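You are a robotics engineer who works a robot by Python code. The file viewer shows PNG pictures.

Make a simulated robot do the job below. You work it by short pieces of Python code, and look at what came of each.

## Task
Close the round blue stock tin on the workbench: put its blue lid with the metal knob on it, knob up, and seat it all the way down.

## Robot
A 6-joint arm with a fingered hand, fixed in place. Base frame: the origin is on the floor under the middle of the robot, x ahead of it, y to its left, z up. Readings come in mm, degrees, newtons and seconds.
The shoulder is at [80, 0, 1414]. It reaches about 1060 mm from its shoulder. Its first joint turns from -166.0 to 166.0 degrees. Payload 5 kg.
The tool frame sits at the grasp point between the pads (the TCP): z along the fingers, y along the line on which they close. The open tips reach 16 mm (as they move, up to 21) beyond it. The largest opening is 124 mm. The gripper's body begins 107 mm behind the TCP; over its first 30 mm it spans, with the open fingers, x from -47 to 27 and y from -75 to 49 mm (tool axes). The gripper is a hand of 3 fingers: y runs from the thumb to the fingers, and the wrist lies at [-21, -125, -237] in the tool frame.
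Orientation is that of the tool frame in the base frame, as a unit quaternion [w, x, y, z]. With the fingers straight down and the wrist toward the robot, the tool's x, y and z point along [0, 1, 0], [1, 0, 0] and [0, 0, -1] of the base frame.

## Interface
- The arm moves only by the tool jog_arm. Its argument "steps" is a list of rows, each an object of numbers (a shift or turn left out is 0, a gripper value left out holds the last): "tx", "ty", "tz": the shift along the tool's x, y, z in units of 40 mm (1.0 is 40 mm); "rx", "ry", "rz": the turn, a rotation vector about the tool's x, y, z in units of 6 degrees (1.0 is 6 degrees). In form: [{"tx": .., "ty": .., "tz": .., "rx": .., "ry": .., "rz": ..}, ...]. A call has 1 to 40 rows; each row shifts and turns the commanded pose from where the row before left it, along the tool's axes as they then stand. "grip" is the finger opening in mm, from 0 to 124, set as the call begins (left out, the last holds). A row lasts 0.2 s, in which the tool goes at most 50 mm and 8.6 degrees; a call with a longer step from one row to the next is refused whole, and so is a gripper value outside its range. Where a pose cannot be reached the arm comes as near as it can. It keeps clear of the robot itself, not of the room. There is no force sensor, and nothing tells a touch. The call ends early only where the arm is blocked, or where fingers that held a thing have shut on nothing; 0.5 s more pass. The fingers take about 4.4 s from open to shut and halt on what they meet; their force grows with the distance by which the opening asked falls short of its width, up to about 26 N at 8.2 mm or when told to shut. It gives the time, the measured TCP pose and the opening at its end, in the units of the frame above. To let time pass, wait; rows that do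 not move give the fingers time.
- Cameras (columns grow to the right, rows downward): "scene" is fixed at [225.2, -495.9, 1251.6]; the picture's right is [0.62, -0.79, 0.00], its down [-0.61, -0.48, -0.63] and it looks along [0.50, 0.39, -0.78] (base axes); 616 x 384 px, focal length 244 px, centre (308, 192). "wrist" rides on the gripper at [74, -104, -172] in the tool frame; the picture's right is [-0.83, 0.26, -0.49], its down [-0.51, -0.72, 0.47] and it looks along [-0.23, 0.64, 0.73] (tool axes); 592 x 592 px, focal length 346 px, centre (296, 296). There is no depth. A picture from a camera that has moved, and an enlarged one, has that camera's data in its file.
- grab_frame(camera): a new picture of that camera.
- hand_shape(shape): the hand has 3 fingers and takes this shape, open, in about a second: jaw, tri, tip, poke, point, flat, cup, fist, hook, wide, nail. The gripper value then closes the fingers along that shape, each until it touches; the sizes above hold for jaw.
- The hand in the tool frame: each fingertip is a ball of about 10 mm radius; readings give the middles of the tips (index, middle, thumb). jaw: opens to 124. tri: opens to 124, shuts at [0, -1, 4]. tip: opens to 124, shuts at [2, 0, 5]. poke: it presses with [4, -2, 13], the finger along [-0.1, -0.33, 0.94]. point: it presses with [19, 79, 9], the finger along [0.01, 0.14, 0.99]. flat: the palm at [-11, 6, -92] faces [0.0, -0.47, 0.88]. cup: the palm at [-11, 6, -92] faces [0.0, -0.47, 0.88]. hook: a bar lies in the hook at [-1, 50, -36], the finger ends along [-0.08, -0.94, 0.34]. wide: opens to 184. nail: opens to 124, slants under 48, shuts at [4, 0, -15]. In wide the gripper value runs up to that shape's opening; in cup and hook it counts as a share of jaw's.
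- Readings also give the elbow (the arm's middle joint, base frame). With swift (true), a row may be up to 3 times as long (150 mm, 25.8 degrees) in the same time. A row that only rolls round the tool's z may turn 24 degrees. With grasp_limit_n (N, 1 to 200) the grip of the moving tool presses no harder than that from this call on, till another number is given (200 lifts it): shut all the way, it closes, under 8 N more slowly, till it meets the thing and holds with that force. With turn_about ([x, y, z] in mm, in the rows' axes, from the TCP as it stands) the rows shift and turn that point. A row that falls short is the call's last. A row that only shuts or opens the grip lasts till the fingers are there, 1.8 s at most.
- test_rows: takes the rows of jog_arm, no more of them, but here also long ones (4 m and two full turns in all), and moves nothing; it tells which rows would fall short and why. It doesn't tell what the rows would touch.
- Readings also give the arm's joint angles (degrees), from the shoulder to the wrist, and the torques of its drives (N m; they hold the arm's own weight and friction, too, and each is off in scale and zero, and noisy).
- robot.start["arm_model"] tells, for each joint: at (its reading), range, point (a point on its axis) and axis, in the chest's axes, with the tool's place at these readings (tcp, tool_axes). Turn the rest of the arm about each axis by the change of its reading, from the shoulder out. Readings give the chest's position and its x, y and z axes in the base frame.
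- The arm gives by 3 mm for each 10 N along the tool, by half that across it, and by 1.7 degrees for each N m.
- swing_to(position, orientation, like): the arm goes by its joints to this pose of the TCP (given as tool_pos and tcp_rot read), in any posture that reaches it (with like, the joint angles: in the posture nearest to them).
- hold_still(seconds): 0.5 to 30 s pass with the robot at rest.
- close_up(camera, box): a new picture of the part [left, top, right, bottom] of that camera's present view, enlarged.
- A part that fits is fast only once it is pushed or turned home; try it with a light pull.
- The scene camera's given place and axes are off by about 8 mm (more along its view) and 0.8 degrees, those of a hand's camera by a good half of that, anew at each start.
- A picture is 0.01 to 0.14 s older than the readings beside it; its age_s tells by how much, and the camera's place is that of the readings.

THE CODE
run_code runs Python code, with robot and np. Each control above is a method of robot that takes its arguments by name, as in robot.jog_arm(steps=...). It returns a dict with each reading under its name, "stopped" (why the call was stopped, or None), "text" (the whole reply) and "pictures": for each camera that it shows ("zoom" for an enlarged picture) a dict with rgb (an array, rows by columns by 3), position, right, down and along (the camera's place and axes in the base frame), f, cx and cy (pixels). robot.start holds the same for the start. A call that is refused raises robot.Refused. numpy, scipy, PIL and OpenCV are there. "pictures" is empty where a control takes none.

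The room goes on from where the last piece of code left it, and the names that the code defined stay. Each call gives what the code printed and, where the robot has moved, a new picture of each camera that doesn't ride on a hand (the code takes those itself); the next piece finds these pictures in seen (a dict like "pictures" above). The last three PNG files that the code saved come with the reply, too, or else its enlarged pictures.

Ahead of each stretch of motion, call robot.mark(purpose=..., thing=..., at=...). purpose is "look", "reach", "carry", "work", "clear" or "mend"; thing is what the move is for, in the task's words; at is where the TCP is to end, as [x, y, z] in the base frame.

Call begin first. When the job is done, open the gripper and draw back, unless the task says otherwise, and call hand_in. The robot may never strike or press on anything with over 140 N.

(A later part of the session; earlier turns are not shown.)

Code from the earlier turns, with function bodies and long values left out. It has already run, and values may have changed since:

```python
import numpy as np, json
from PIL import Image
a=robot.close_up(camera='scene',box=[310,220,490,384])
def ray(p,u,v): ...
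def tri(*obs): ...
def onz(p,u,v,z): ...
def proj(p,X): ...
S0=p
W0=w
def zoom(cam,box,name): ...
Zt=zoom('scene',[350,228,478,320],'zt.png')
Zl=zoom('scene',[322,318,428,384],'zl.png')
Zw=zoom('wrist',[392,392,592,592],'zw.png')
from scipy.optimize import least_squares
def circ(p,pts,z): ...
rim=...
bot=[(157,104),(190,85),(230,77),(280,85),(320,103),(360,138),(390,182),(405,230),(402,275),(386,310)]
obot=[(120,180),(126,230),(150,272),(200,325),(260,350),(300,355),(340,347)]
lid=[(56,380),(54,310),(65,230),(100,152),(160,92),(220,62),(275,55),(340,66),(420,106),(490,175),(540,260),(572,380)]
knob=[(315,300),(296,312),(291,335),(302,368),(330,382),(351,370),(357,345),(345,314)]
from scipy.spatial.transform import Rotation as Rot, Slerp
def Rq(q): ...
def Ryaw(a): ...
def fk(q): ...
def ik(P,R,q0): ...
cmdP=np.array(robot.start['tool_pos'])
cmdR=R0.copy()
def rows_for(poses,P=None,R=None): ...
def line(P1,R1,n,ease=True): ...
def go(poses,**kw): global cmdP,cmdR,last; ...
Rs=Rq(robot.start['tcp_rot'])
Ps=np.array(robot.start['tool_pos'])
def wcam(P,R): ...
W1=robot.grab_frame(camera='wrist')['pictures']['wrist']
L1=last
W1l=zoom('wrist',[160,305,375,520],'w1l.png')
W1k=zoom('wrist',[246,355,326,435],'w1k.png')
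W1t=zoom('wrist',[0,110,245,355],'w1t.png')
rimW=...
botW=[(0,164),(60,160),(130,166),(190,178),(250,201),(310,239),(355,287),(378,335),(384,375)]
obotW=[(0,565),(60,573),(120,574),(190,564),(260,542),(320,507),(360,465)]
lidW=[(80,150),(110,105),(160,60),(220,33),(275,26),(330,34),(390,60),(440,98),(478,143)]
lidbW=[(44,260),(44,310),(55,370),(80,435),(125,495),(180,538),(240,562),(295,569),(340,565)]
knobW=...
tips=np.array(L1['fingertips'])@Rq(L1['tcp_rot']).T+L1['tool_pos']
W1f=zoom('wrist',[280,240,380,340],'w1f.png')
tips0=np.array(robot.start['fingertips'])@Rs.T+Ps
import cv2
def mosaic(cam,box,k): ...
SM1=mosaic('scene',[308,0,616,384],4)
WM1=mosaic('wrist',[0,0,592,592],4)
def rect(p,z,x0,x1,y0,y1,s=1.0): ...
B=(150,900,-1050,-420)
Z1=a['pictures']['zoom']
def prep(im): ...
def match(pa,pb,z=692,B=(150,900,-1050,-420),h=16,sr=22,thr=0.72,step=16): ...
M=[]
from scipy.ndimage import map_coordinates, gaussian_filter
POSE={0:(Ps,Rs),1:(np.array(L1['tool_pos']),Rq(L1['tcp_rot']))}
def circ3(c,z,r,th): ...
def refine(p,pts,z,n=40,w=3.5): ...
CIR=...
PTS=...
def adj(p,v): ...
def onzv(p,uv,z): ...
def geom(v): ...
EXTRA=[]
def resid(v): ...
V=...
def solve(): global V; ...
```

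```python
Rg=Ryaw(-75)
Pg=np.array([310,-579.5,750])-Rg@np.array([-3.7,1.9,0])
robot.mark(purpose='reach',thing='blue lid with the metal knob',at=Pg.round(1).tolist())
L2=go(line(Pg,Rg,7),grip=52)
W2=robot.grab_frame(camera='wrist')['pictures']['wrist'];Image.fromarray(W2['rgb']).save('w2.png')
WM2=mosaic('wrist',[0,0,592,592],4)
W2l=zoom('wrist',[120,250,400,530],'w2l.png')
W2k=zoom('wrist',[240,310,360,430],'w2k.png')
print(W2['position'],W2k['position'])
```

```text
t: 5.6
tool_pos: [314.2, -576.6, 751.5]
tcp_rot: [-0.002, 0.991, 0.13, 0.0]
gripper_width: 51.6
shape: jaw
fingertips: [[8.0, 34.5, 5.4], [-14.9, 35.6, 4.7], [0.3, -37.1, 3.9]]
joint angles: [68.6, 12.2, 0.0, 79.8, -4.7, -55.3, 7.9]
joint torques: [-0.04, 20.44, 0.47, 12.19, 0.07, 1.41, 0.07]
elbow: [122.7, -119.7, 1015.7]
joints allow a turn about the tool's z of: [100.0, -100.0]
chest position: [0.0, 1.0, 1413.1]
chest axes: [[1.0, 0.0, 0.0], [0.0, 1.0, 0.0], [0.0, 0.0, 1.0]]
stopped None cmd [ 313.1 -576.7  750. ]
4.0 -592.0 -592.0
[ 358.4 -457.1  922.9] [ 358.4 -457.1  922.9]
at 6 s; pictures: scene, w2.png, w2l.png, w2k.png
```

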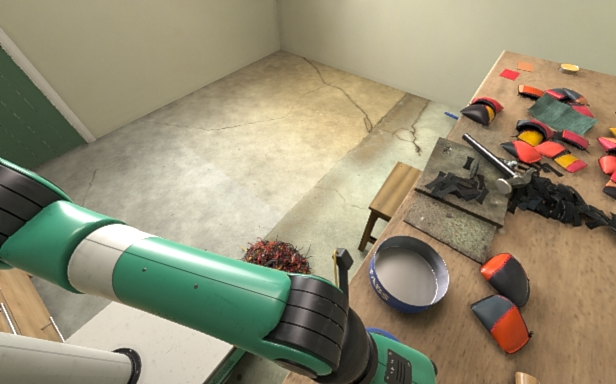

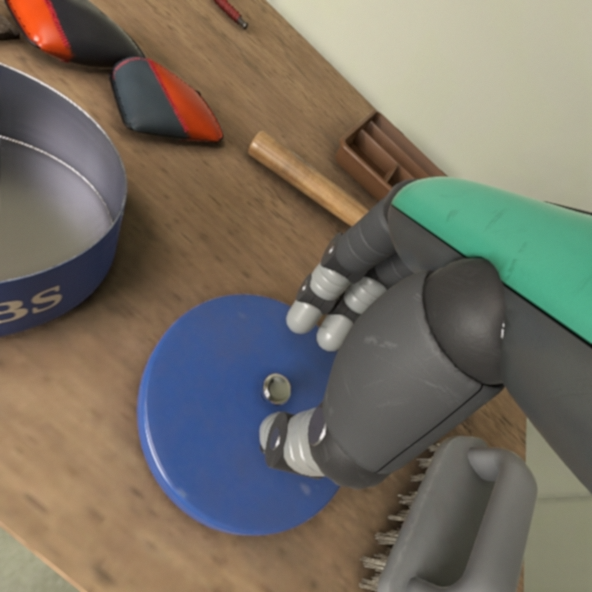

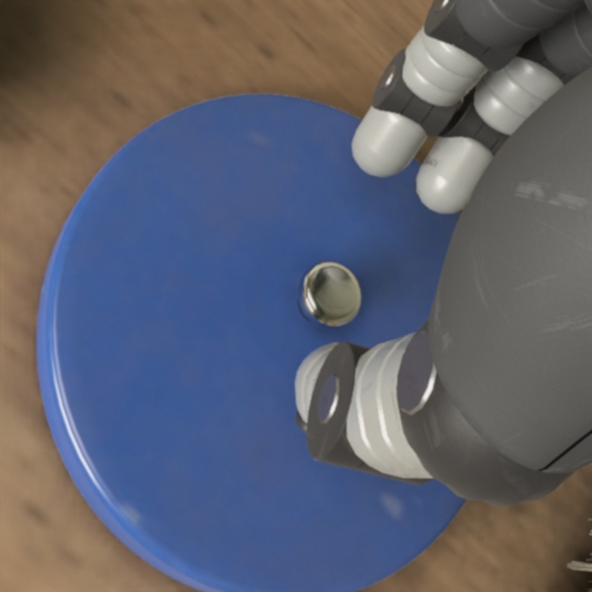

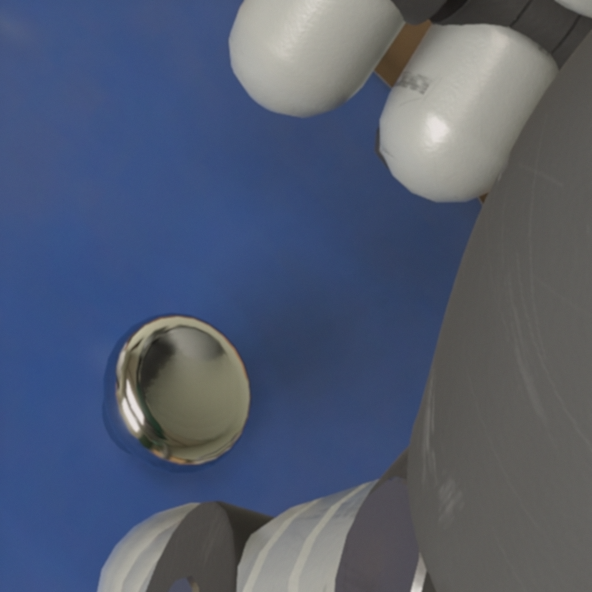

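```python
for p_ in (W2,WM2,W2l,W2k):p_['id']=2
POSE[2]=(np.array(L2['tool_pos']),Rq(L2['tcp_rot']))
for i,Wi in ((0,W0),(1,W1),(2,W2)):print(POSE[i][1].T@(Wi['position']-POSE[i][0]),POSE[i][1].T@Wi['along'])
for pa,pb in ((SM1,WM2),(Z1,WM2),(WM1,WM2)):
    m=match(pa,pb,step=22);M.append((pa,pb,m));print(len(m))
lid2=[(85,190),(130,140),(190,106),(255,94),(310,101),(350,114)]
knob2=[(175,313),(210,324),(238,354),(251,395),(243,432),(220,457),(187,467),(150,457),(123,425),(114,385),(122,345),(145,321)]
CIR+=[('lid',W2l,refine(W2l,lid2,697,20)),('knob',W2k,np.array(knob2,float)),
 ('lidb',W2l,refine(W2l,[(38,330),(39,380),(55,440),(85,500),(130,551),(185,585)],683,20)),
 ('rim',WM2,refine(WM2,np.array([(2,64),(45,84),(90,115),(117,150),(127,185),(124,207)])*4,740,25,5)),
 ('obot',WM2,refine(WM2,np.array([(3,336),(40,325),(70,311),(95,291)])*4,683,15,5))]
tips2=np.array(L2['fingertips'])@POSE[2][1].T+POSE[2][0]
EXTRA.append(lambda v:[(proj(adj(W2k,v),tips2[:2])-np.array([[299,46],[447,135]])).ravel()/9])
solve()
def draw(p,items,name):
    im=p['rgb'].copy();q=adj(p,V)
    for c,z,r in items:
        for u in proj(q,circ3(c,z,r,np.linspace(0,2*np.pi,90))):
            if np.abs(u).max()<5000:cv2.circle(im,(int(u[0]),int(u[1])),1,(255,0,0),-1)
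    Image.fromarray(im).save(name)
g=geom(V);draw(W2l,[g['lid'],g['lidb'],g['knob']],'d1.png');draw(W2,list(g.values()),'d2.png')
```

```text
[  74.54444288 -104.15555712 -172.84222851] [-0.23153506  0.64066494  0.73208015]
[  74.36561797 -103.41135853 -171.75862654] [-0.23288196  0.64079597  0.73160458]
[  73.61539463 -104.73581595 -170.94745547] [-0.23157982  0.64292542  0.73003416]
32
17
123
st [-2.33  2.42  2.17] +- [0.69 1.75 1.08]
sr [-0.05  0.32 -0.01] +- [0.09 0.08 0.11]
wt [-3.32  7.06  9.4 ] +- [0.65 1.15 1.21]
wr [-0.   -0.27 -0.  ] +- [0.08 0.07 0.1 ]
zt [681.14] +- [2.05]
tin [ 518.11 -541.94] +- [0.83 1.48]
th [58.88] +- [0.37]
tr [77.32] +- [0.3]
bh [3.72] +- [0.47]
bd [0.93] +- [0.24]
oh [1.2] +- [0.41]
lid [ 310.27 -579.6 ] +- [0.63 1.56]
lh [14.33] +- [0.6]
lr [80.07] +- [0.42]
ld [0.23] +- [0.24]
kh [31.13] +- [0.52]
kr [10.21] +- [0.12]
pt0 [ 0.06 -0.09 -0.02] +- [0.39 0.4  0.38]
pr0 [-0.05  0.01 -0.01] +- [0.07 0.07 0.07]
pt1 [ 0.31  0.52 -0.45] +- [0.31 0.36 0.36]
pr1 [ 0.06 -0.03  0.03] +- [0.06 0.06 0.06]
pt2 [-0.27 -0.48  0.38] +- [0.32 0.37 0.35]
pr2 [-0.05  0.01 -0.02] +- [0.06 0.06 0.06]
[0.33, 0.31, 2.02, 0.44, 2.22, 0.66, 2.25, 0.09, 0.16, 0.3, 1.08, 0.43, 0.97, 0.34, 0.25, 0.32, 0.25, 0.21, 0.2, 0.26, 0.57, 0.35, 0.53, 0.57, 0.12, 0.44, 0.56, 0.26, 0.13, 0.26, 0.29, 0.3, 0.2, 0.32, 0.09, 0.4, 0.27, 0.17, 0.15, 0.2, 0.38, 0.06, 0.09, 0.12, 0.19, 0.38, 0.36, 0.63]
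at 6 s; pictures: d1.png, d2.png
```

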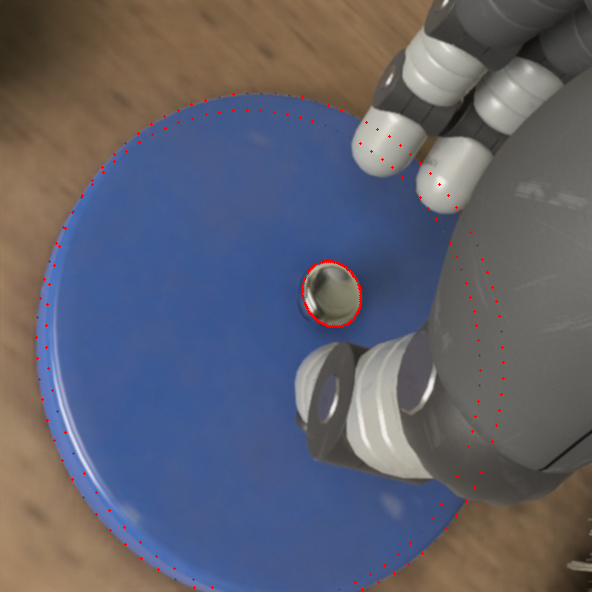

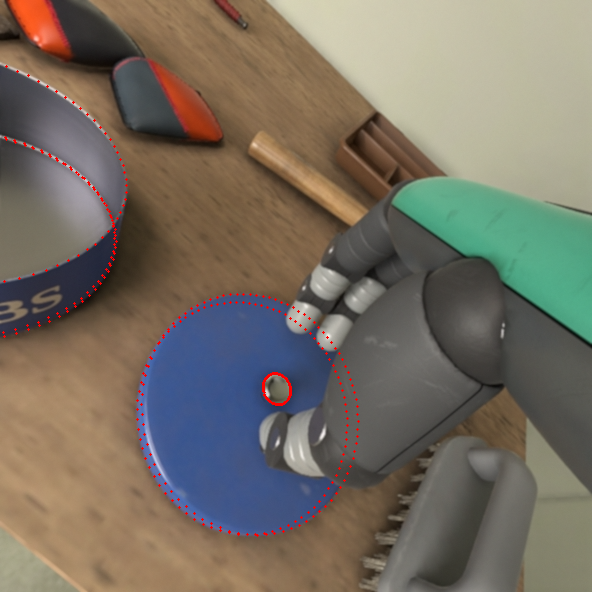

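```python
Pg=np.array([310.1,-579.9,711])-Rg@np.array([-3.5,1.5,0])
robot.mark(purpose='reach',thing='blue lid with the metal knob',at=Pg.round(1).tolist())
L3=go(line(Pg,Rg,6),grip=34)
W3=robot.grab_frame(camera='wrist')['pictures']['wrist']
WM3=mosaic('wrist',[0,0,592,592],4)
W3k=zoom('wrist',[240,310,360,430],'w3k.png');Image.fromarray(W3['rgb']).save('w3.png')
```

```text
t: 7.3
tool_pos: [314.1, -577.9, 714.8]
tcp_rot: [0.001, 0.991, 0.13, 0.002]
gripper_width: 35.9
shape: jaw
fingertips: [[8.4, 26.7, 5.1], [-14.5, 26.5, 5.4], [0.1, -27.3, 2.1]]
joint angles: [68.7, 13.0, 0.0, 72.7, -5.0, -48.9, 8.5]
joint torques: [-0.35, 19.05, 0.62, 9.65, 0.03, 0.7, 0.02]
elbow: [129.6, -122.0, 1017.5]
joints allow a turn about the tool's z of: [90.0, -80.0]
chest position: [-0.1, 1.1, 1413.1]
chest axes: [[1.0, 0.0, 0.0001], [0.0, 1.0, -0.0001], [-0.0001, 0.0001, 1.0]]
stopped None cmd [ 313.1 -577.5  711. ]
4.0 -592.0 -592.0
at 7 s; pictures: scene, w3k.png, w3.png
```

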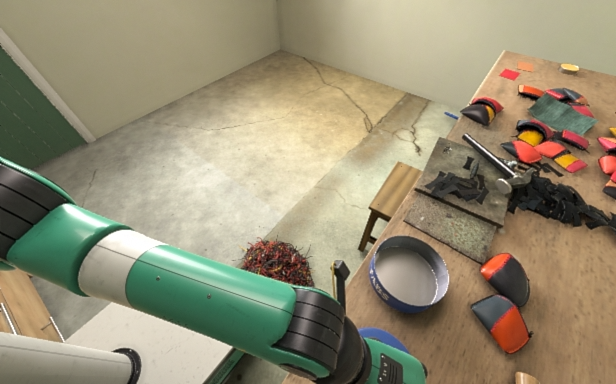

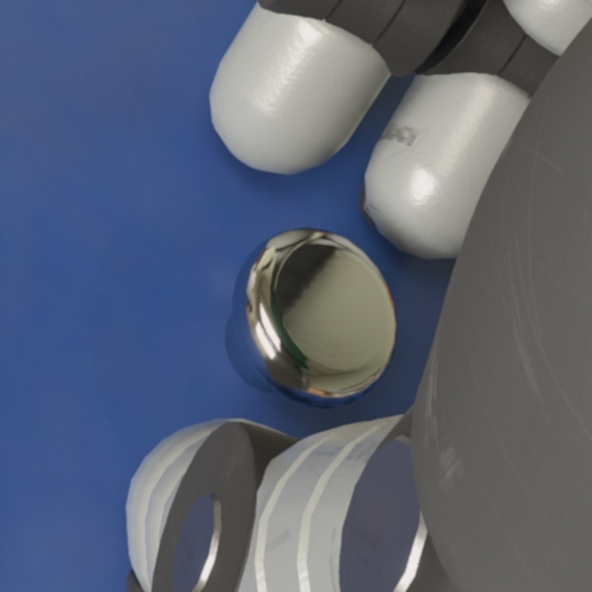

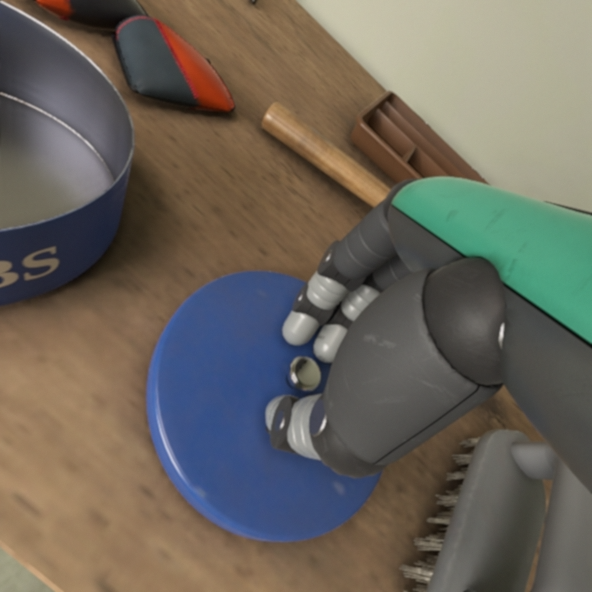

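```python
for p_ in (W3,WM3,W3k):p_['id']=3
POSE[3]=(np.array(L3['tool_pos']),Rq(L3['tcp_rot']))
for pa,pb in ((SM1,WM3),(WM1,WM3),(WM2,WM3)):
    m=match(pa,pb,step=22);M.append((pa,pb,m));print(len(m))
M=[x for x in M if len(x[2])>6]
knob3=[(305,228),(345,238),(380,270),(397,320),(390,362),(365,393),(325,407),(285,395),(250,355),(238,305),(247,262),(272,236)]
CIR+=[('lid',WM3,refine(WM3,np.array([(175,312),(200,288),(230,274),(258,270),(295,278)])*4,697,20,5)),('knob',W3k,np.array(knob3,float)),
 ('lidb',WM3,refine(WM3,np.array([(146.5,400),(150,435),(168,477),(200,514),(240,536),(280,542)])*4,683,20,5)),
 ('rim',WM3,refine(WM3,np.array([(5,4),(50,30),(95,62),(123,100),(134,138),(130,163)])*4,740,25,5))]
tips3=np.array(L3['fingertips'])@POSE[3][1].T+POSE[3][0]
EXTRA.append(lambda v:[(proj(adj(W3k,v),tips3[:2])-np.array([[280,103],[433,190]])).ravel()/9])
solve()
g=geom(V);draw(W3k,[g['knob']],'d1.png');draw(W3,list(g.values()),'d2.png')
print(POSE[3][1].T@(np.r_[g['knob'][0],g['knob'][1]]-POSE[3][0]))
```

```text
23
92
100
st [-2.27  1.69  2.49] +- [0.65 1.65 1.03]
sr [-0.04  0.33 -0.02] +- [0.09 0.08 0.1 ]
wt [-3.13  8.02  9.46] +- [0.58 1.06 1.17]
wr [-0.   -0.28  0.  ] +- [0.07 0.06 0.1 ]
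zt [680.09] +- [1.89]
tin [ 518.66 -542.7 ] +- [0.7  1.37]
th [59.23] +- [0.32]
tr [77.46] +- [0.28]
bh [3.88] +- [0.45]
bd [0.93] +- [0.24]
oh [1.42] +- [0.41]
lid [ 310.43 -580.46] +- [0.57 1.43]
lh [14.23] +- [0.53]
lr [80.34] +- [0.4]
ld [0.26] +- [0.21]
kh [30.9] +- [0.46]
kr [10.41] +- [0.11]
pt0 [ 0.03 -0.03 -0.07] +- [0.39 0.39 0.38]
pr0 [-0.03  0.01 -0.03] +- [0.07 0.06 0.07]
pt1 [ 0.2   0.9  -0.75] +- [0.25 0.32 0.36]
pr1 [ 0.07 -0.04  0.01] +- [0.05 0.05 0.05]
pt2 [-0.37 -0.13  0.01] +- [0.25 0.31 0.3 ]
pr2 [-0.04  0.   -0.04] +- [0.05 0.05 0.05]
pt3 [ 0.11 -0.64  0.71] +- [0.26 0.32 0.34]
pr3 [-0.04  0.03  0.06] +- [0.05 0.05 0.05]
[0.31, 0.32, 2.11, 0.46, 2.38, 0.65, 2.8, 0.06, 0.11, 0.26, 1.71, 0.5, 0.56, 0.32, 1.39, 0.42, 0.24, 0.32, 0.25, 0.21, 0.19, 0.26, 0.57, 0.15, 0.26, 0.33, 0.35, 0.53, 0.56, 0.15, 0.71, 0.58, 0.27, 0.16, 0.26, 0.28, 0.39, 0.18, 0.28, 0.09, 0.33, 0.31, 0.11, 1.05, 0.16, 0.36, 0.18, 0.17, 0.19, 0.36, 0.06, 0.08, 0.12, 0.19, 0.22, 0.57, 0.54, 0.49]
[-4.22461541  1.51512175  3.79383471]
at 7 s; pictures: d1.png, d2.png
```

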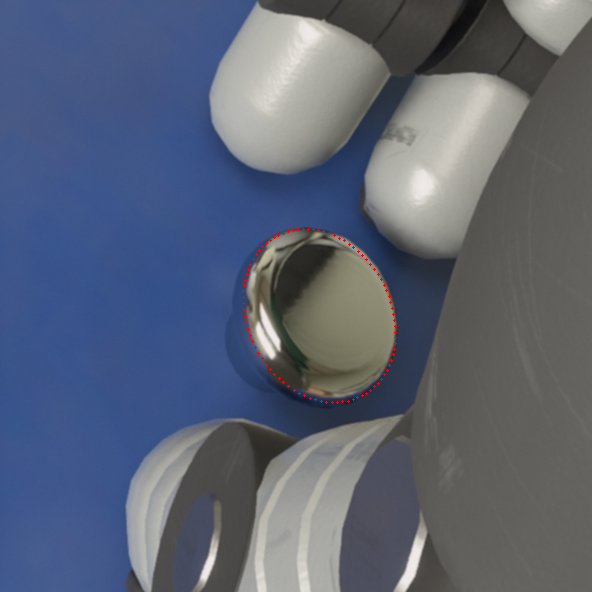

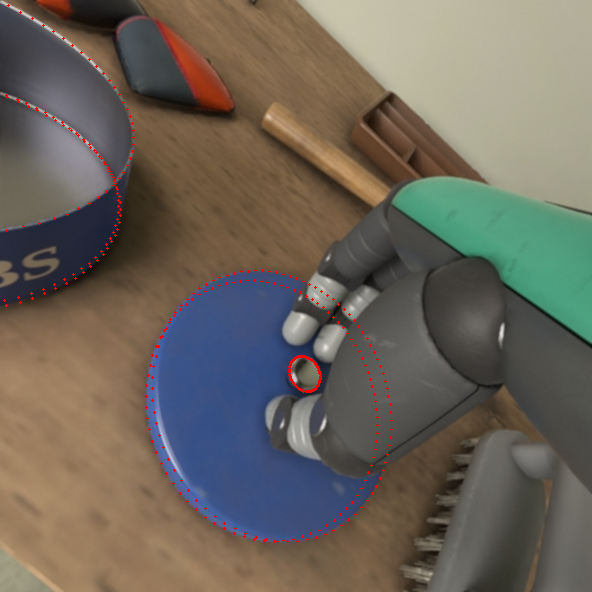

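```python
Pg=cmdP+[0,0,3.2]
robot.mark(purpose='reach',thing='metal knob of the blue lid',at=Pg.round(1).tolist())
L4=go(line(Pg,Rg,1)+[(Pg,Rg)]*6,grip=0)
W4=robot.grab_frame(camera='wrist')['pictures']['wrist']
WM4=mosaic('wrist',[0,0,592,592],4)
W4k=zoom('wrist',[240,310,360,430],'w4k.png');Image.fromarray(W4['rgb']).save('w4.png')
```

```text
t: 9.0
tool_pos: [312.2, -577.3, 714.7]
tcp_rot: [0.0, 0.991, 0.13, 0.001]
gripper_width: 12.8
shape: jaw
fingertips: [[8.9, 12.4, 3.5], [-15.5, 14.0, 3.2], [0.0, -17.2, 3.6]]
joint angles: [68.7, 12.9, 0.0, 73.1, -5.0, -49.4, 8.4]
joint torques: [0.27, 21.28, 0.47, 11.52, -0.15, 1.22, 0.06]
elbow: [129.3, -120.8, 1016.4]
joints allow a turn about the tool's z of: [90.0, -80.0]
chest position: [0.0, 1.0, 1413.1]
chest axes: [[1.0, 0.0, 0.0], [0.0, 1.0, 0.0], [0.0, 0.0, 1.0]]
stopped None cmd [ 313.1 -577.5  714.2]
4.0 -592.0 -592.0
at 9 s; pictures: scene, w4k.png, w4.png
```

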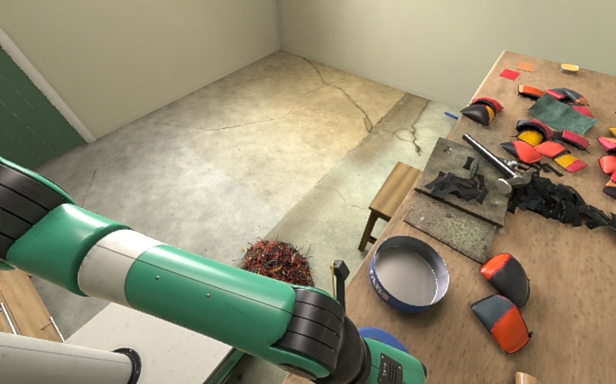

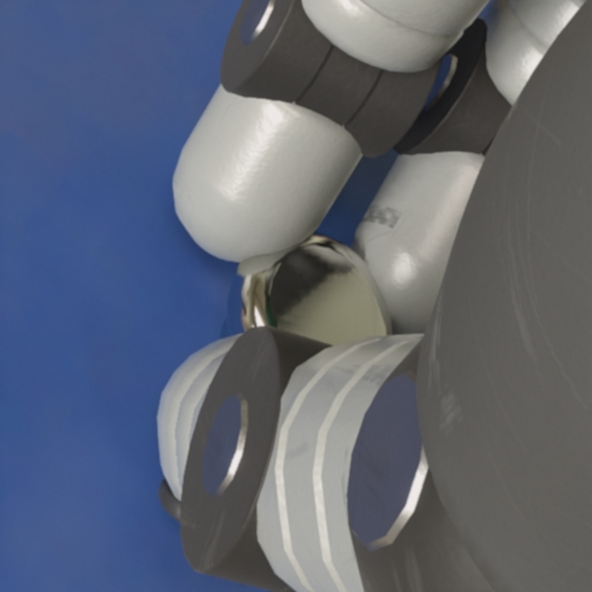

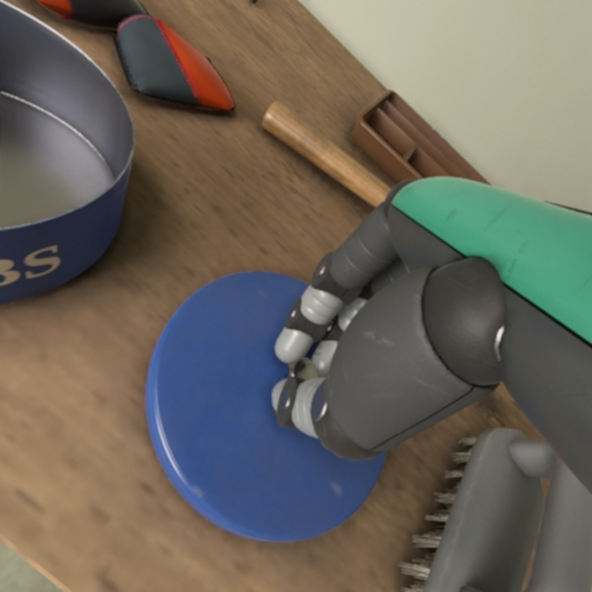

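```python
def bez(ctrl,n,R1=None):
    ctrl=[cmdP]+[np.array(c,float) for c in ctrl];R1=cmdR if R1 is None else R1
    sl=Slerp([0,1],Rot.from_matrix([cmdR,R1]));s=np.arange(1,n+1)/n;s=np.clip(0.3*s+0.7*(3*s*s-2*s**3),0,1);out=[]
    for k in s:
        c=ctrl
        while len(c)>1:c=[(1-k)*c[i]+k*c[i+1] for i in range(len(c)-1)]
        out.append((c[0],sl(k).as_matrix()))
    return out
robot.mark(purpose='carry',thing='blue lid',at=[335,-574,795])
L5=go(bez([[313.1,-577.5,765],[335,-574,795]],8))
W5=robot.grab_frame(camera='wrist')['pictures']['wrist']
WM5=mosaic('wrist',[0,0,592,592],4)
Image.fromarray(W5['rgb']).save('w5.png')
```

```text
t: 10.9
tool_pos: [334.8, -573.9, 796.4]
tcp_rot: [0.0, 0.991, 0.13, 0.001]
gripper_width: 10.2
shape: jaw
fingertips: [[9.4, 10.7, 4.1], [-14.2, 12.5, 4.3], [-0.4, -14.7, 3.4]]
joint angles: [66.2, 12.9, 0.0, 85.8, -6.0, -62.1, 10.0]
joint torques: [-0.16, 22.4, 0.48, 12.42, -0.03, 1.36, 0.14]
elbow: [133.0, -120.6, 1018.7]
joints allow a turn about the tool's z of: [110.0, -110.0]
chest position: [0.0, 0.9, 1413.1]
chest axes: [[1.0, 0.0, 0.0], [0.0, 1.0, 0.0001], [0.0, -0.0001, 1.0]]
stopped None cmd [ 335. -574.  795.]
4.0 -592.0 -592.0
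at 11 s; pictures: scene, w5.png
```

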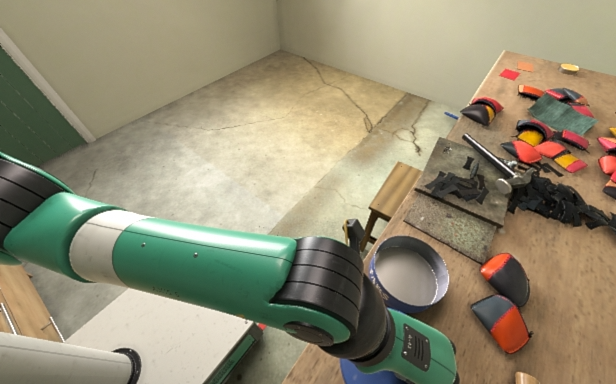

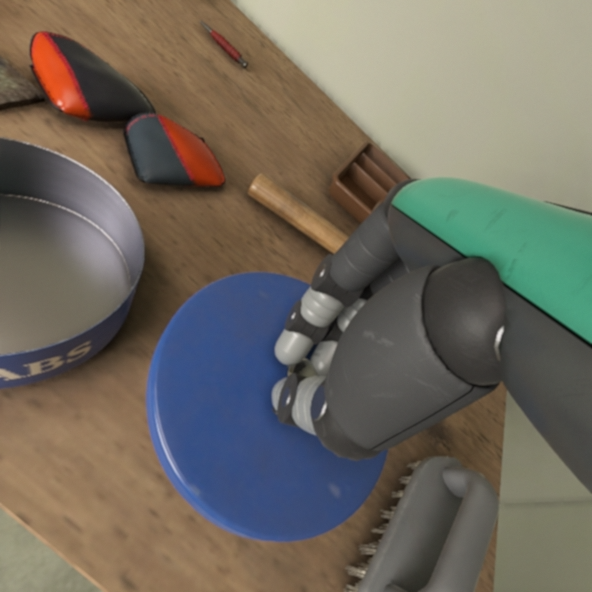

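```python
Ws={0:W0,1:W1,2:W2,3:W3}
def toolcam(p):
    # corrected camera in tool frame, averaged over the fitted views
    d=dict(p);qs=[(adj(Ws[i],V),POSE[i]) for i in Ws]
    d['position']=np.mean([R.T@(q['position']-P) for q,(P,R) in qs],0)
    for k in('right','down','along'):d[k]=np.mean([R.T@q[k] for q,(P,R) in qs],0)
    return d
def inbase(d,P,R):
    e=dict(d);e['position']=P+R@d['position']
    for k in('right','down','along'):e[k]=R@d[k]
    return e
def blue_edge(p,c,z,r,th,w=14):
    im=gaussian_filter(p['rgb'].astype(float),(1,1,0));f=(im[...,2]-im[...,0]);out=[]
    for t in th:
        q=proj(p,circ3(c,z,r,np.array([t,t+1e-3])));tg=q[1]-q[0];tg/=np.linalg.norm(tg);nn=np.array([tg[1],-tg[0]])
        if nn@(q[0]-proj(p,np.r_[c,z]))<0:nn=-nn
        s=np.arange(-w,w+.01,.25);pr=0
        for k in(-2,0,2):
            uv=q[0]+s[:,None]*nn+k*tg-0.5;pr=pr+map_coordinates(f,[uv[:,1],uv[:,0]],order=3,prefilter=False)
        out.append(q[0]+nn*s[np.argmin(np.gradient(pr))])
    return np.array(out)
def lidpose(WM,show=None,c0=(0,0),z0=-35,w=14):
    # level frame: x=tool x, y=-tool y, z=-tool z
    p=inbase(toolcam(WM),np.zeros(3),np.diag([1,-1,-1.]))
    lr,lh=V['lr'][0],V['lh'][0];c=np.array([-4.,-1.5])+c0
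    e1=blue_edge(p,c,z0+lh,lr,np.radians(np.linspace(-68,-8,30)),w);e2=blue_edge(p,c,z0,lr,np.radians(np.linspace(15,95,30)),w);e3=blue_edge(p,c,z0+lh,lr,np.radians(np.linspace(118,150,20)),w)
    def f(x):
        Rl=Rot.from_rotvec(np.radians([x[3],x[4],0])).as_matrix();q=inbase(p,-Rl.T@x[:3],Rl.T)
        return np.r_[np.linalg.norm(onzv(q,np.r_[e1,e3],lh)[:,:2],axis=1)-(lr-V['ld'][0]),np.linalg.norm(onzv(q,e2,0)[:,:2],axis=1)-lr]
    s=least_squares(f,[*c,z0,0,0],loss='soft_l1',f_scale=0.2);s3=least_squares(lambda x:f(np.r_[x,0,0]),[*c,z0],loss='soft_l1',f_scale=0.2)
    if show:
        im=WM['rgb'].copy()
        for u in np.r_[e1,e2,e3]:cv2.circle(im,(int(u[0]),int(u[1])),2,(255,0,0),-1)
        Image.fromarray(im[1000:2250,500:1700]).save(show)
    print(s.x.round(2),s.fun.std().round(2),'level:',s3.x.round(2),s3.fun.std().round(2));return s.x,s3.x
for WM in (WM3,WM4):lidpose(WM)
x5,x53=lidpose(WM5,'lp.png')
```

```text
[-3.710e+00 -1.320e+00 -3.417e+01  1.500e-01  2.000e-02] 0.06 level: [ -3.74  -1.32 -34.22] 0.07
[-3.540e+00 -1.230e+00 -3.509e+01 -1.100e-01 -3.000e-02] 0.06 level: [ -3.51  -1.24 -35.06] 0.07
[ -4.22  -1.42 -36.    -1.19   0.96] 0.07 level: [ -4.    -1.2  -35.88] 0.19
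at 11 s; pictures: lp.png
```

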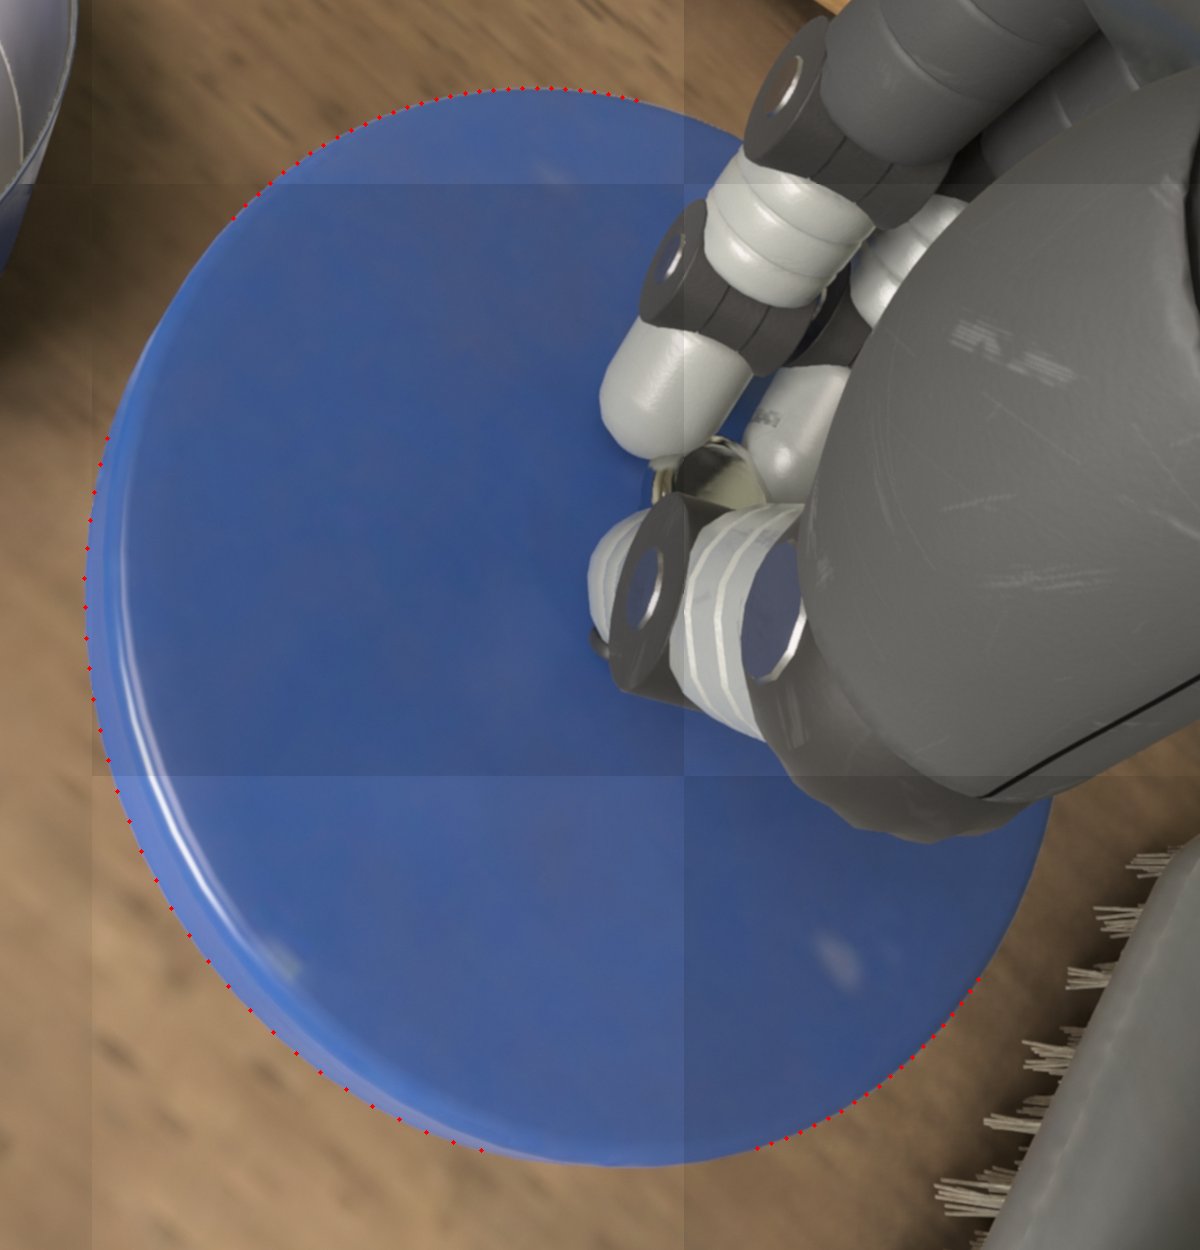

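```python
D=np.diag([1,-1,-1.])
def tcp_for(x,C):
    Rl=Rot.from_rotvec(np.radians([x[3],x[4],0])).as_matrix();RL=Rg@D@Rl.T
    return np.array(C)-RL@x[:3],RL@D
Pt,Rt=tcp_for(x5,[518.6,-542.7,749]);print(Pt)
robot.mark(purpose='carry',thing='blue lid onto the stock tin',at=Pt.round(1).tolist())
L6=go(bez([[470,-548,806],Pt],10,Rt))
W6=robot.grab_frame(camera='wrist')['pictures']['wrist']
WM6=mosaic('wrist',[0,0,592,592],4)
Image.fromarray(W6['rgb']).save('w6.png')
S6=zoom('scene',[350,222,478,320],'s6.png')
x6,x63=lidpose(WM6,'lp.png')
```

```text
[ 521.91962084 -541.11664896  785.08889592]
t: 13.3
tool_pos: [521.5, -539.3, 784.6]
tcp_rot: [-0.01, 0.992, 0.129, 0.007]
gripper_width: 10.2
shape: jaw
fingertips: [[9.4, 10.7, 4.1], [-14.2, 12.5, 4.3], [-0.4, -14.7, 3.4]]
joint angles: [47.9, 24.6, 0.0, 67.2, -17.4, -59.7, 32.0]
joint torques: [-0.03, 26.88, 0.56, 12.78, -0.33, 1.36, 0.15]
elbow: [219.8, -153.2, 1050.7]
joints allow a turn about the tool's z of: [60.0, -90.0]
chest position: [0.1, 0.9, 1413.1]
chest axes: [[1.0, 0.0, 0.0], [0.0, 1.0, 0.0001], [0.0, -0.0001, 1.0]]
stopped None cmd [ 521.9 -541.1  785.1]
4.0 -592.0 -592.0
[ -4.33  -1.45 -36.02  -1.25   1.04] 0.22 level: [ -4.09  -1.21 -35.9 ] 0.28
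at 13 s; pictures: scene, w6.png, s6.png, lp.png
```

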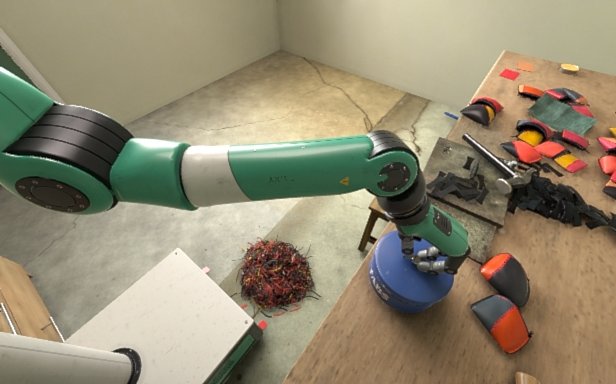

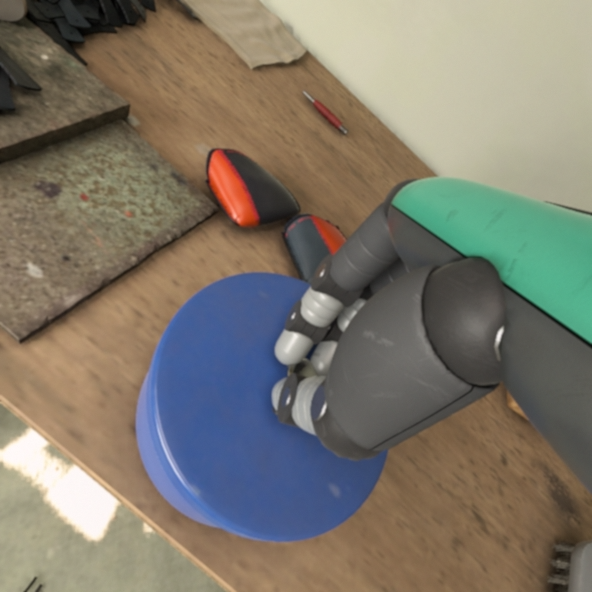

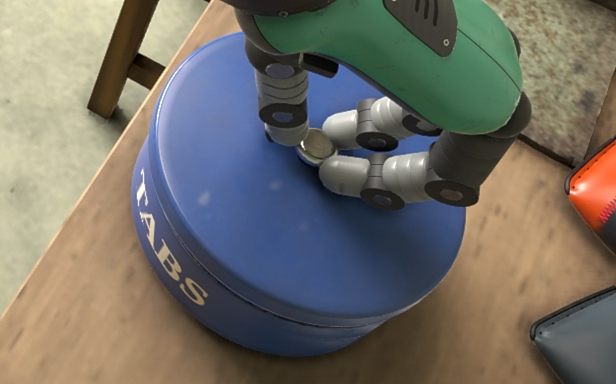

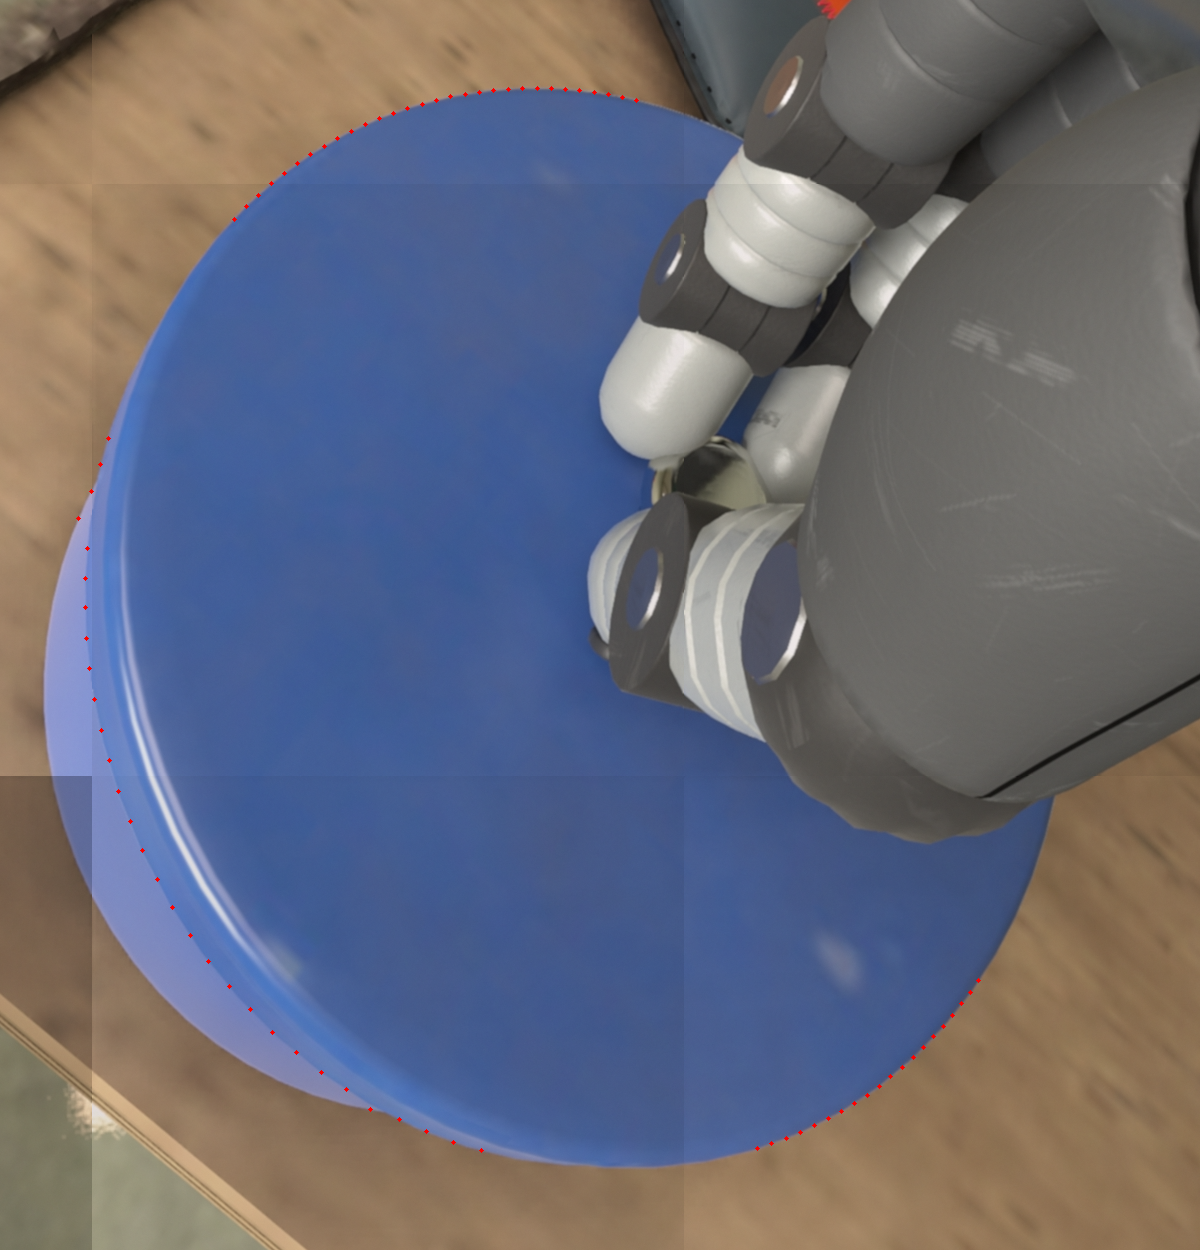

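```python
for p_ in (W6,WM6):p_['id']=6
S6['id']='S'
POSE[6]=(np.array(L6['tool_pos']),Rq(L6['tcp_rot']))
SM6=mosaic('scene',[154,0,616,384],4);SM6['id']='S'
for pa,pb in ((SM6,WM6),(WM1,WM6),(WM3,WM6),(Zw,WM6),(SM6,WM3),(SM6,WM1)):
    m=match(pa,pb,step=20,z=684);print(len(m))
    if len(m)>6:M.append((pa,pb,m))
CIR+=[('obot',WM6,refine(WM6,np.array([(46,650),(47,750),(75,860),(130,950),(210,1035),(300,1090)])+[500,1000],683,20,5))]
solve()
def lid_world(WM,i):
    x,_=lidpose(WM);tc=toolcam(WM);q=adj(WM,V)
    Rc=np.array([q[k] for k in('right','down','along')]).T@np.array([tc[k] for k in('right','down','along')])
    C=q['position']+Rc@(D@x[:3]-tc['position']);n=Rc@D@Rot.from_rotvec(np.radians([x[3],x[4],0])).as_matrix()[:,2]
    return C,n
C6,n6=lid_world(WM6,6);print('lid',C6,np.degrees(n6[:2]),'tin',V['tin'],V['zt']+V['th'])
q=adj(SM6,V);lr,lh=V['lr'][0],V['lh'][0]
e=np.r_[blue_edge(q,C6[:2],C6[2]+lh,lr,np.radians(np.linspace(-80,-58,12)),6),blue_edge(q,C6[:2],C6[2]+lh,lr,np.radians(np.linspace(50,62,8)),6)]
e2=np.r_[blue_edge(q,C6[:2],C6[2],lr,np.radians(np.linspace(-100,-85,8)),6),blue_edge(q,C6[:2],C6[2],lr,np.radians(np.linspace(68,85,8)),6)]
print((np.linalg.norm(onzv(q,e,C6[2]+lh)[:,:2]-C6[:2],axis=1)-lr).round(1),(np.linalg.norm(onzv(q,e2,C6[2])[:,:2]-C6[:2],axis=1)-lr).round(1))
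S6b=dict(S6);S6b.update(rgb=cv2.resize(S6['rgb'],None,fx=2,fy=2,interpolation=cv2.INTER_CUBIC),f=S6['f']*2,cx=S6['cx']*2,cy=S6['cy']*2)
g=geom(V);draw(S6b,[g['obot'],(C6[:2],C6[2],lr),(C6[:2],C6[2]+lh,lr),(C6[:2],C6[2]+V['kh'][0],10.3)],'d1.png')
```

```text
3.9991813344248874 -616.0 -384.0
94
117
43
61
35
91
st [-2.29  2.23  2.58] +- [0.53 1.06 0.85]
sr [-0.07  0.31 -0.  ] +- [0.06 0.06 0.08]
wt [-3.    7.84  9.27] +- [0.49 0.71 0.89]
wr [-0.04 -0.3  -0.03] +- [0.06 0.05 0.08]
zt [680.43] +- [1.18]
tin [ 518.75 -542.33] +- [0.54 0.85]
th [59.17] +- [0.24]
tr [77.49] +- [0.16]
bh [3.84] +- [0.43]
bd [0.93] +- [0.24]
oh [1.45] +- [0.39]
lid [ 310.6  -580.18] +- [0.48 0.85]
lh [14.32] +- [0.51]
lr [80.24] +- [0.29]
ld [0.24] +- [0.21]
kh [30.93] +- [0.44]
kr [10.4] +- [0.1]
pt0 [-0.01 -0.02 -0.17] +- [0.39 0.37 0.38]
pr0 [-0.02  0.04 -0.03] +- [0.06 0.06 0.05]
pt1 [ 0.15  1.03 -0.88] +- [0.24 0.28 0.3 ]
pr1 [ 0.09 -0.07  0.01] +- [0.05 0.05 0.05]
pt2 [-0.37 -0.01 -0.07] +- [0.25 0.28 0.28]
pr2 [-0.02 -0.02 -0.05] +- [0.05 0.05 0.05]
pt3 [ 0.12 -0.56  0.64] +- [0.25 0.29 0.29]
pr3 [-0.02  0.01  0.05] +- [0.05 0.05 0.05]
pt6 [ 0.04 -0.24  0.28] +- [0.35 0.29 0.28]
pr6 [-0.09  0.07  0.02] +- [0.05 0.05 0.05]
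[0.34, 0.31, 2.06, 0.5, 2.34, 0.67, 2.87, 0.09, 0.25, 0.32, 1.96, 0.66, 0.55, 0.3, 1.24, 0.33, 0.54, 0.68, 0.25, 0.31, 0.25, 0.21, 0.19, 0.25, 0.57, 0.15, 0.26, 0.33, 0.2, 0.23, 0.18, 0.24, 0.33, 0.24, 0.37, 0.53, 0.57, 0.15, 0.68, 0.58, 0.25, 0.15, 0.26, 0.28, 0.39, 0.18, 0.28, 0.09, 0.34, 0.3, 0.11, 1.05, 0.16, 0.37, 0.15, 0.19, 0.19, 0.2, 0.37, 0.07, 0.09, 0.11, 0.18, 0.34, 0.61, 0.53, 0.45]
[ -4.11  -1.25 -35.77  -1.28   1.06] 0.2 level: [ -3.86  -1.01 -35.64] 0.27
lid [ 518.64481733 -541.13405147  748.42118777] [0.09284122 0.33203759] tin [ 518.74981219 -542.33049206] [739.59605643]
[-0.8 -0.8 -0.7 -0.7 -0.7 -0.6  2.9  0.6  1.9  1.8  1.7  2.3  0.   0.2
  0.2  0.2  0.2  0.2  0.2  0.2] [0.9 1.2 1.5 1.9 2.2 2.6 2.6 2.6 3.5 3.4 3.4 3.4 2.9 2.5 2.  1.8]
at 13 s; pictures: d1.png
```

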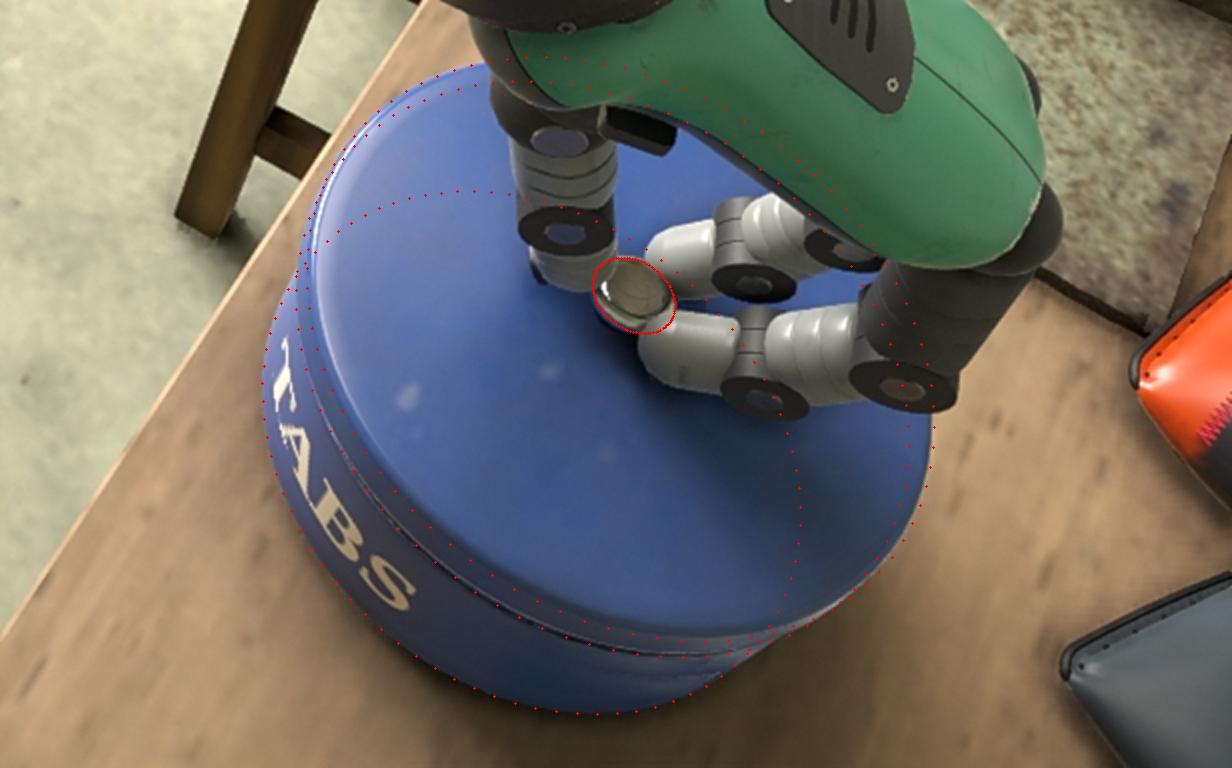

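```python
def locate(WM,L,refs=None):
    # camera pose from bench texture, then lid pose in the world
    P,R=np.array(L['tool_pos']),Rq(L['tcp_rot']);tc=toolcam(WM);q0=inbase(tc,P,R);zt=V['zt'][0];X=[];U=[]
    for ref in (WM6,SM6,WM3):
        ra=adj(ref,V);m=match(ra,q0,z=zt,step=20,sr=8)
        if len(m)>6:X+=[o[2] for o in m];U+=[o[1] for o in m]
    X=np.array(X);U=np.array(U)
    pose=lambda x:(P+x[:3],Rot.from_rotvec(np.radians(x[3:])).as_matrix()@R)
    s=least_squares(lambda x:(onzv(inbase(tc,*pose(x)),U,zt)-X)[:,:2].ravel(),np.zeros(6),loss='soft_l1',f_scale=0.3)
    P1,R1=pose(s.x);x,_=lidpose(WM)
    C=P1+R1@D@x[:3];n=R1@D@Rot.from_rotvec(np.radians([x[3],x[4],0])).as_matrix()[:,2]
    print('n',len(X),'tcp',P1.round(1),'lid',C.round(1),'tilt',np.degrees(n[:2]).round(2),'off',(C-np.r_[V['tin'],V['zt']+V['th']]).round(1))
    return C,n,inbase(tc,P1,R1)
Pt=cmdP+[0.1,-0.9,-7.5]
robot.mark(purpose='carry',thing='blue lid onto the stock tin',at=Pt.round(1).tolist())
L7=go(line(Pt,cmdR,3))
WM7=mosaic('wrist',[0,0,592,592],4)
locate(WM6,L6);C7,n7,q7=locate(WM7,L7)
S7=zoom('scene',[350,222,478,320],'s7.png')
```

```text
t: 14.3
tool_pos: [521.8, -540.7, 777.9]
tcp_rot: [-0.009, 0.992, 0.129, 0.008]
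gripper_width: 10.1
shape: jaw
fingertips: [[9.4, 10.7, 4.1], [-15.1, 13.4, 5.0], [-0.4, -14.7, 3.4]]
joint angles: [48.1, 24.8, 0.0, 65.7, -17.5, -58.4, 32.3]
joint torques: [-0.34, 26.89, 0.51, 12.69, -0.44, 1.31, 0.14]
elbow: [216.3, -154.8, 1051.9]
joints allow a turn about the tool's z of: [60.0, -80.0]
chest position: [0.0, 0.9, 1413.1]
chest axes: [[1.0, 0.0, 0.0], [0.0, 1.0, 0.0001], [0.0, -0.0001, 1.0]]
stopped None cmd [ 522.  -542.   777.6]
4.0 -592.0 -592.0
[ -4.11  -1.25 -35.77  -1.28   1.06] 0.2 level: [ -3.86  -1.01 -35.64] 0.27
n 381 tcp [ 522.  -539.6  784.3] lid [ 518.7 -541.1  748.4] tilt [0.1  0.33] off [-0.   1.2  8.8]
[ -4.13  -1.26 -35.77  -1.24   0.96] 0.47 level: [ -3.89  -1.04 -35.64] 0.5
n 382 tcp [ 521.3 -541.5  777.1] lid [ 518.  -543.1  741.3] tilt [-0.1   0.31] off [-0.7 -0.7  1.7]
at 14 s; pictures: scene, s7.png
```

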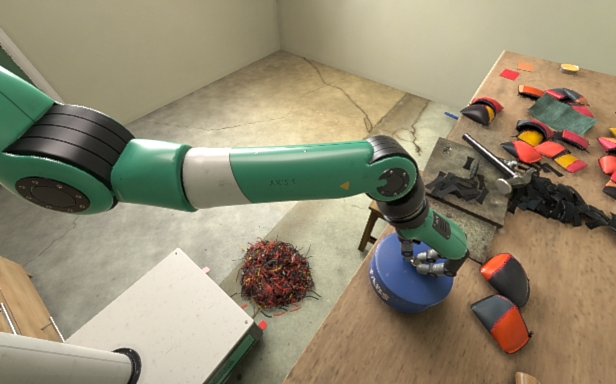

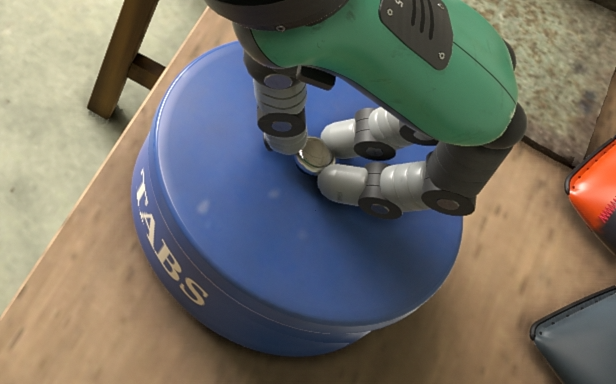

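```python
Pa=cmdP+[0.6,0.5,-1.0];Pt=Pa+[0,0,-11]
robot.mark(purpose='work',thing='press the blue lid down on the stock tin',at=Pt.round(1).tolist())
L8=go([(Pa+(Pt-Pa)*k,cmdR) for k in np.linspace(0,1,6)])
WM8=mosaic('wrist',[0,0,592,592],4)
C8,n8,q8=locate(WM8,L8)
def force(L,Lref):
    q=L['joint angles'];p_,R,pts,axs=fk(q);ii=[0,1,3,4,5]
    J=np.array([np.cross(axs[i],p_-pts[i])/1000 for i in ii]);dt=(np.array(L['joint torques'])-Lref['joint torques'])[ii]
    w=np.array([1,1,1.5,5,5]);F=-np.linalg.lstsq(J*w[:,None],dt*w,rcond=None)[0];print('force on hand',F.round(1),'z only',(-dt/J[:,2].clip(1e-3))[[1,2,4]].round(1))
force(L8,L7)
S8=zoom('scene',[350,222,478,320],'s8.png')
```

```text
t: 15.8
tool_pos: [521.8, -540.6, 767.1]
tcp_rot: [-0.01, 0.992, 0.129, 0.007]
gripper_width: 9.4
shape: jaw
fingertips: [[9.4, 10.7, 4.1], [-15.1, 13.4, 5.0], [2.0, -17.5, 2.4]]
joint angles: [48.0, 25.1, 0.0, 63.4, -17.9, -56.6, 33.1]
joint torques: [-0.2, 27.89, 0.46, 12.66, -0.36, 1.29, 0.2]
elbow: [222.5, -157.4, 1056.3]
joints allow a turn about the tool's z of: [50.0, -80.0]
chest position: [0.1, 0.9, 1413.1]
chest axes: [[1.0, 0.0, -0.0001], [0.0, 1.0, 0.0001], [0.0001, -0.0001, 1.0]]
stopped None cmd [ 522.6 -541.5  765.6]
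4.0 -592.0 -592.0
[ -3.8   -0.83 -35.96  -1.14   0.99] 0.6 level: [ -3.62  -0.63 -35.83] 0.6
n 376 tcp [ 522.2 -541.1  765.9] lid [ 519.2 -542.1  729.9] tilt [-0.    0.22] off [ 0.4  0.2 -9.7]
force on hand [ 0.  -0.4 -0.7] z only [-1.4  0.1  0.2]
at 16 s; pictures: scene, s8.png
```

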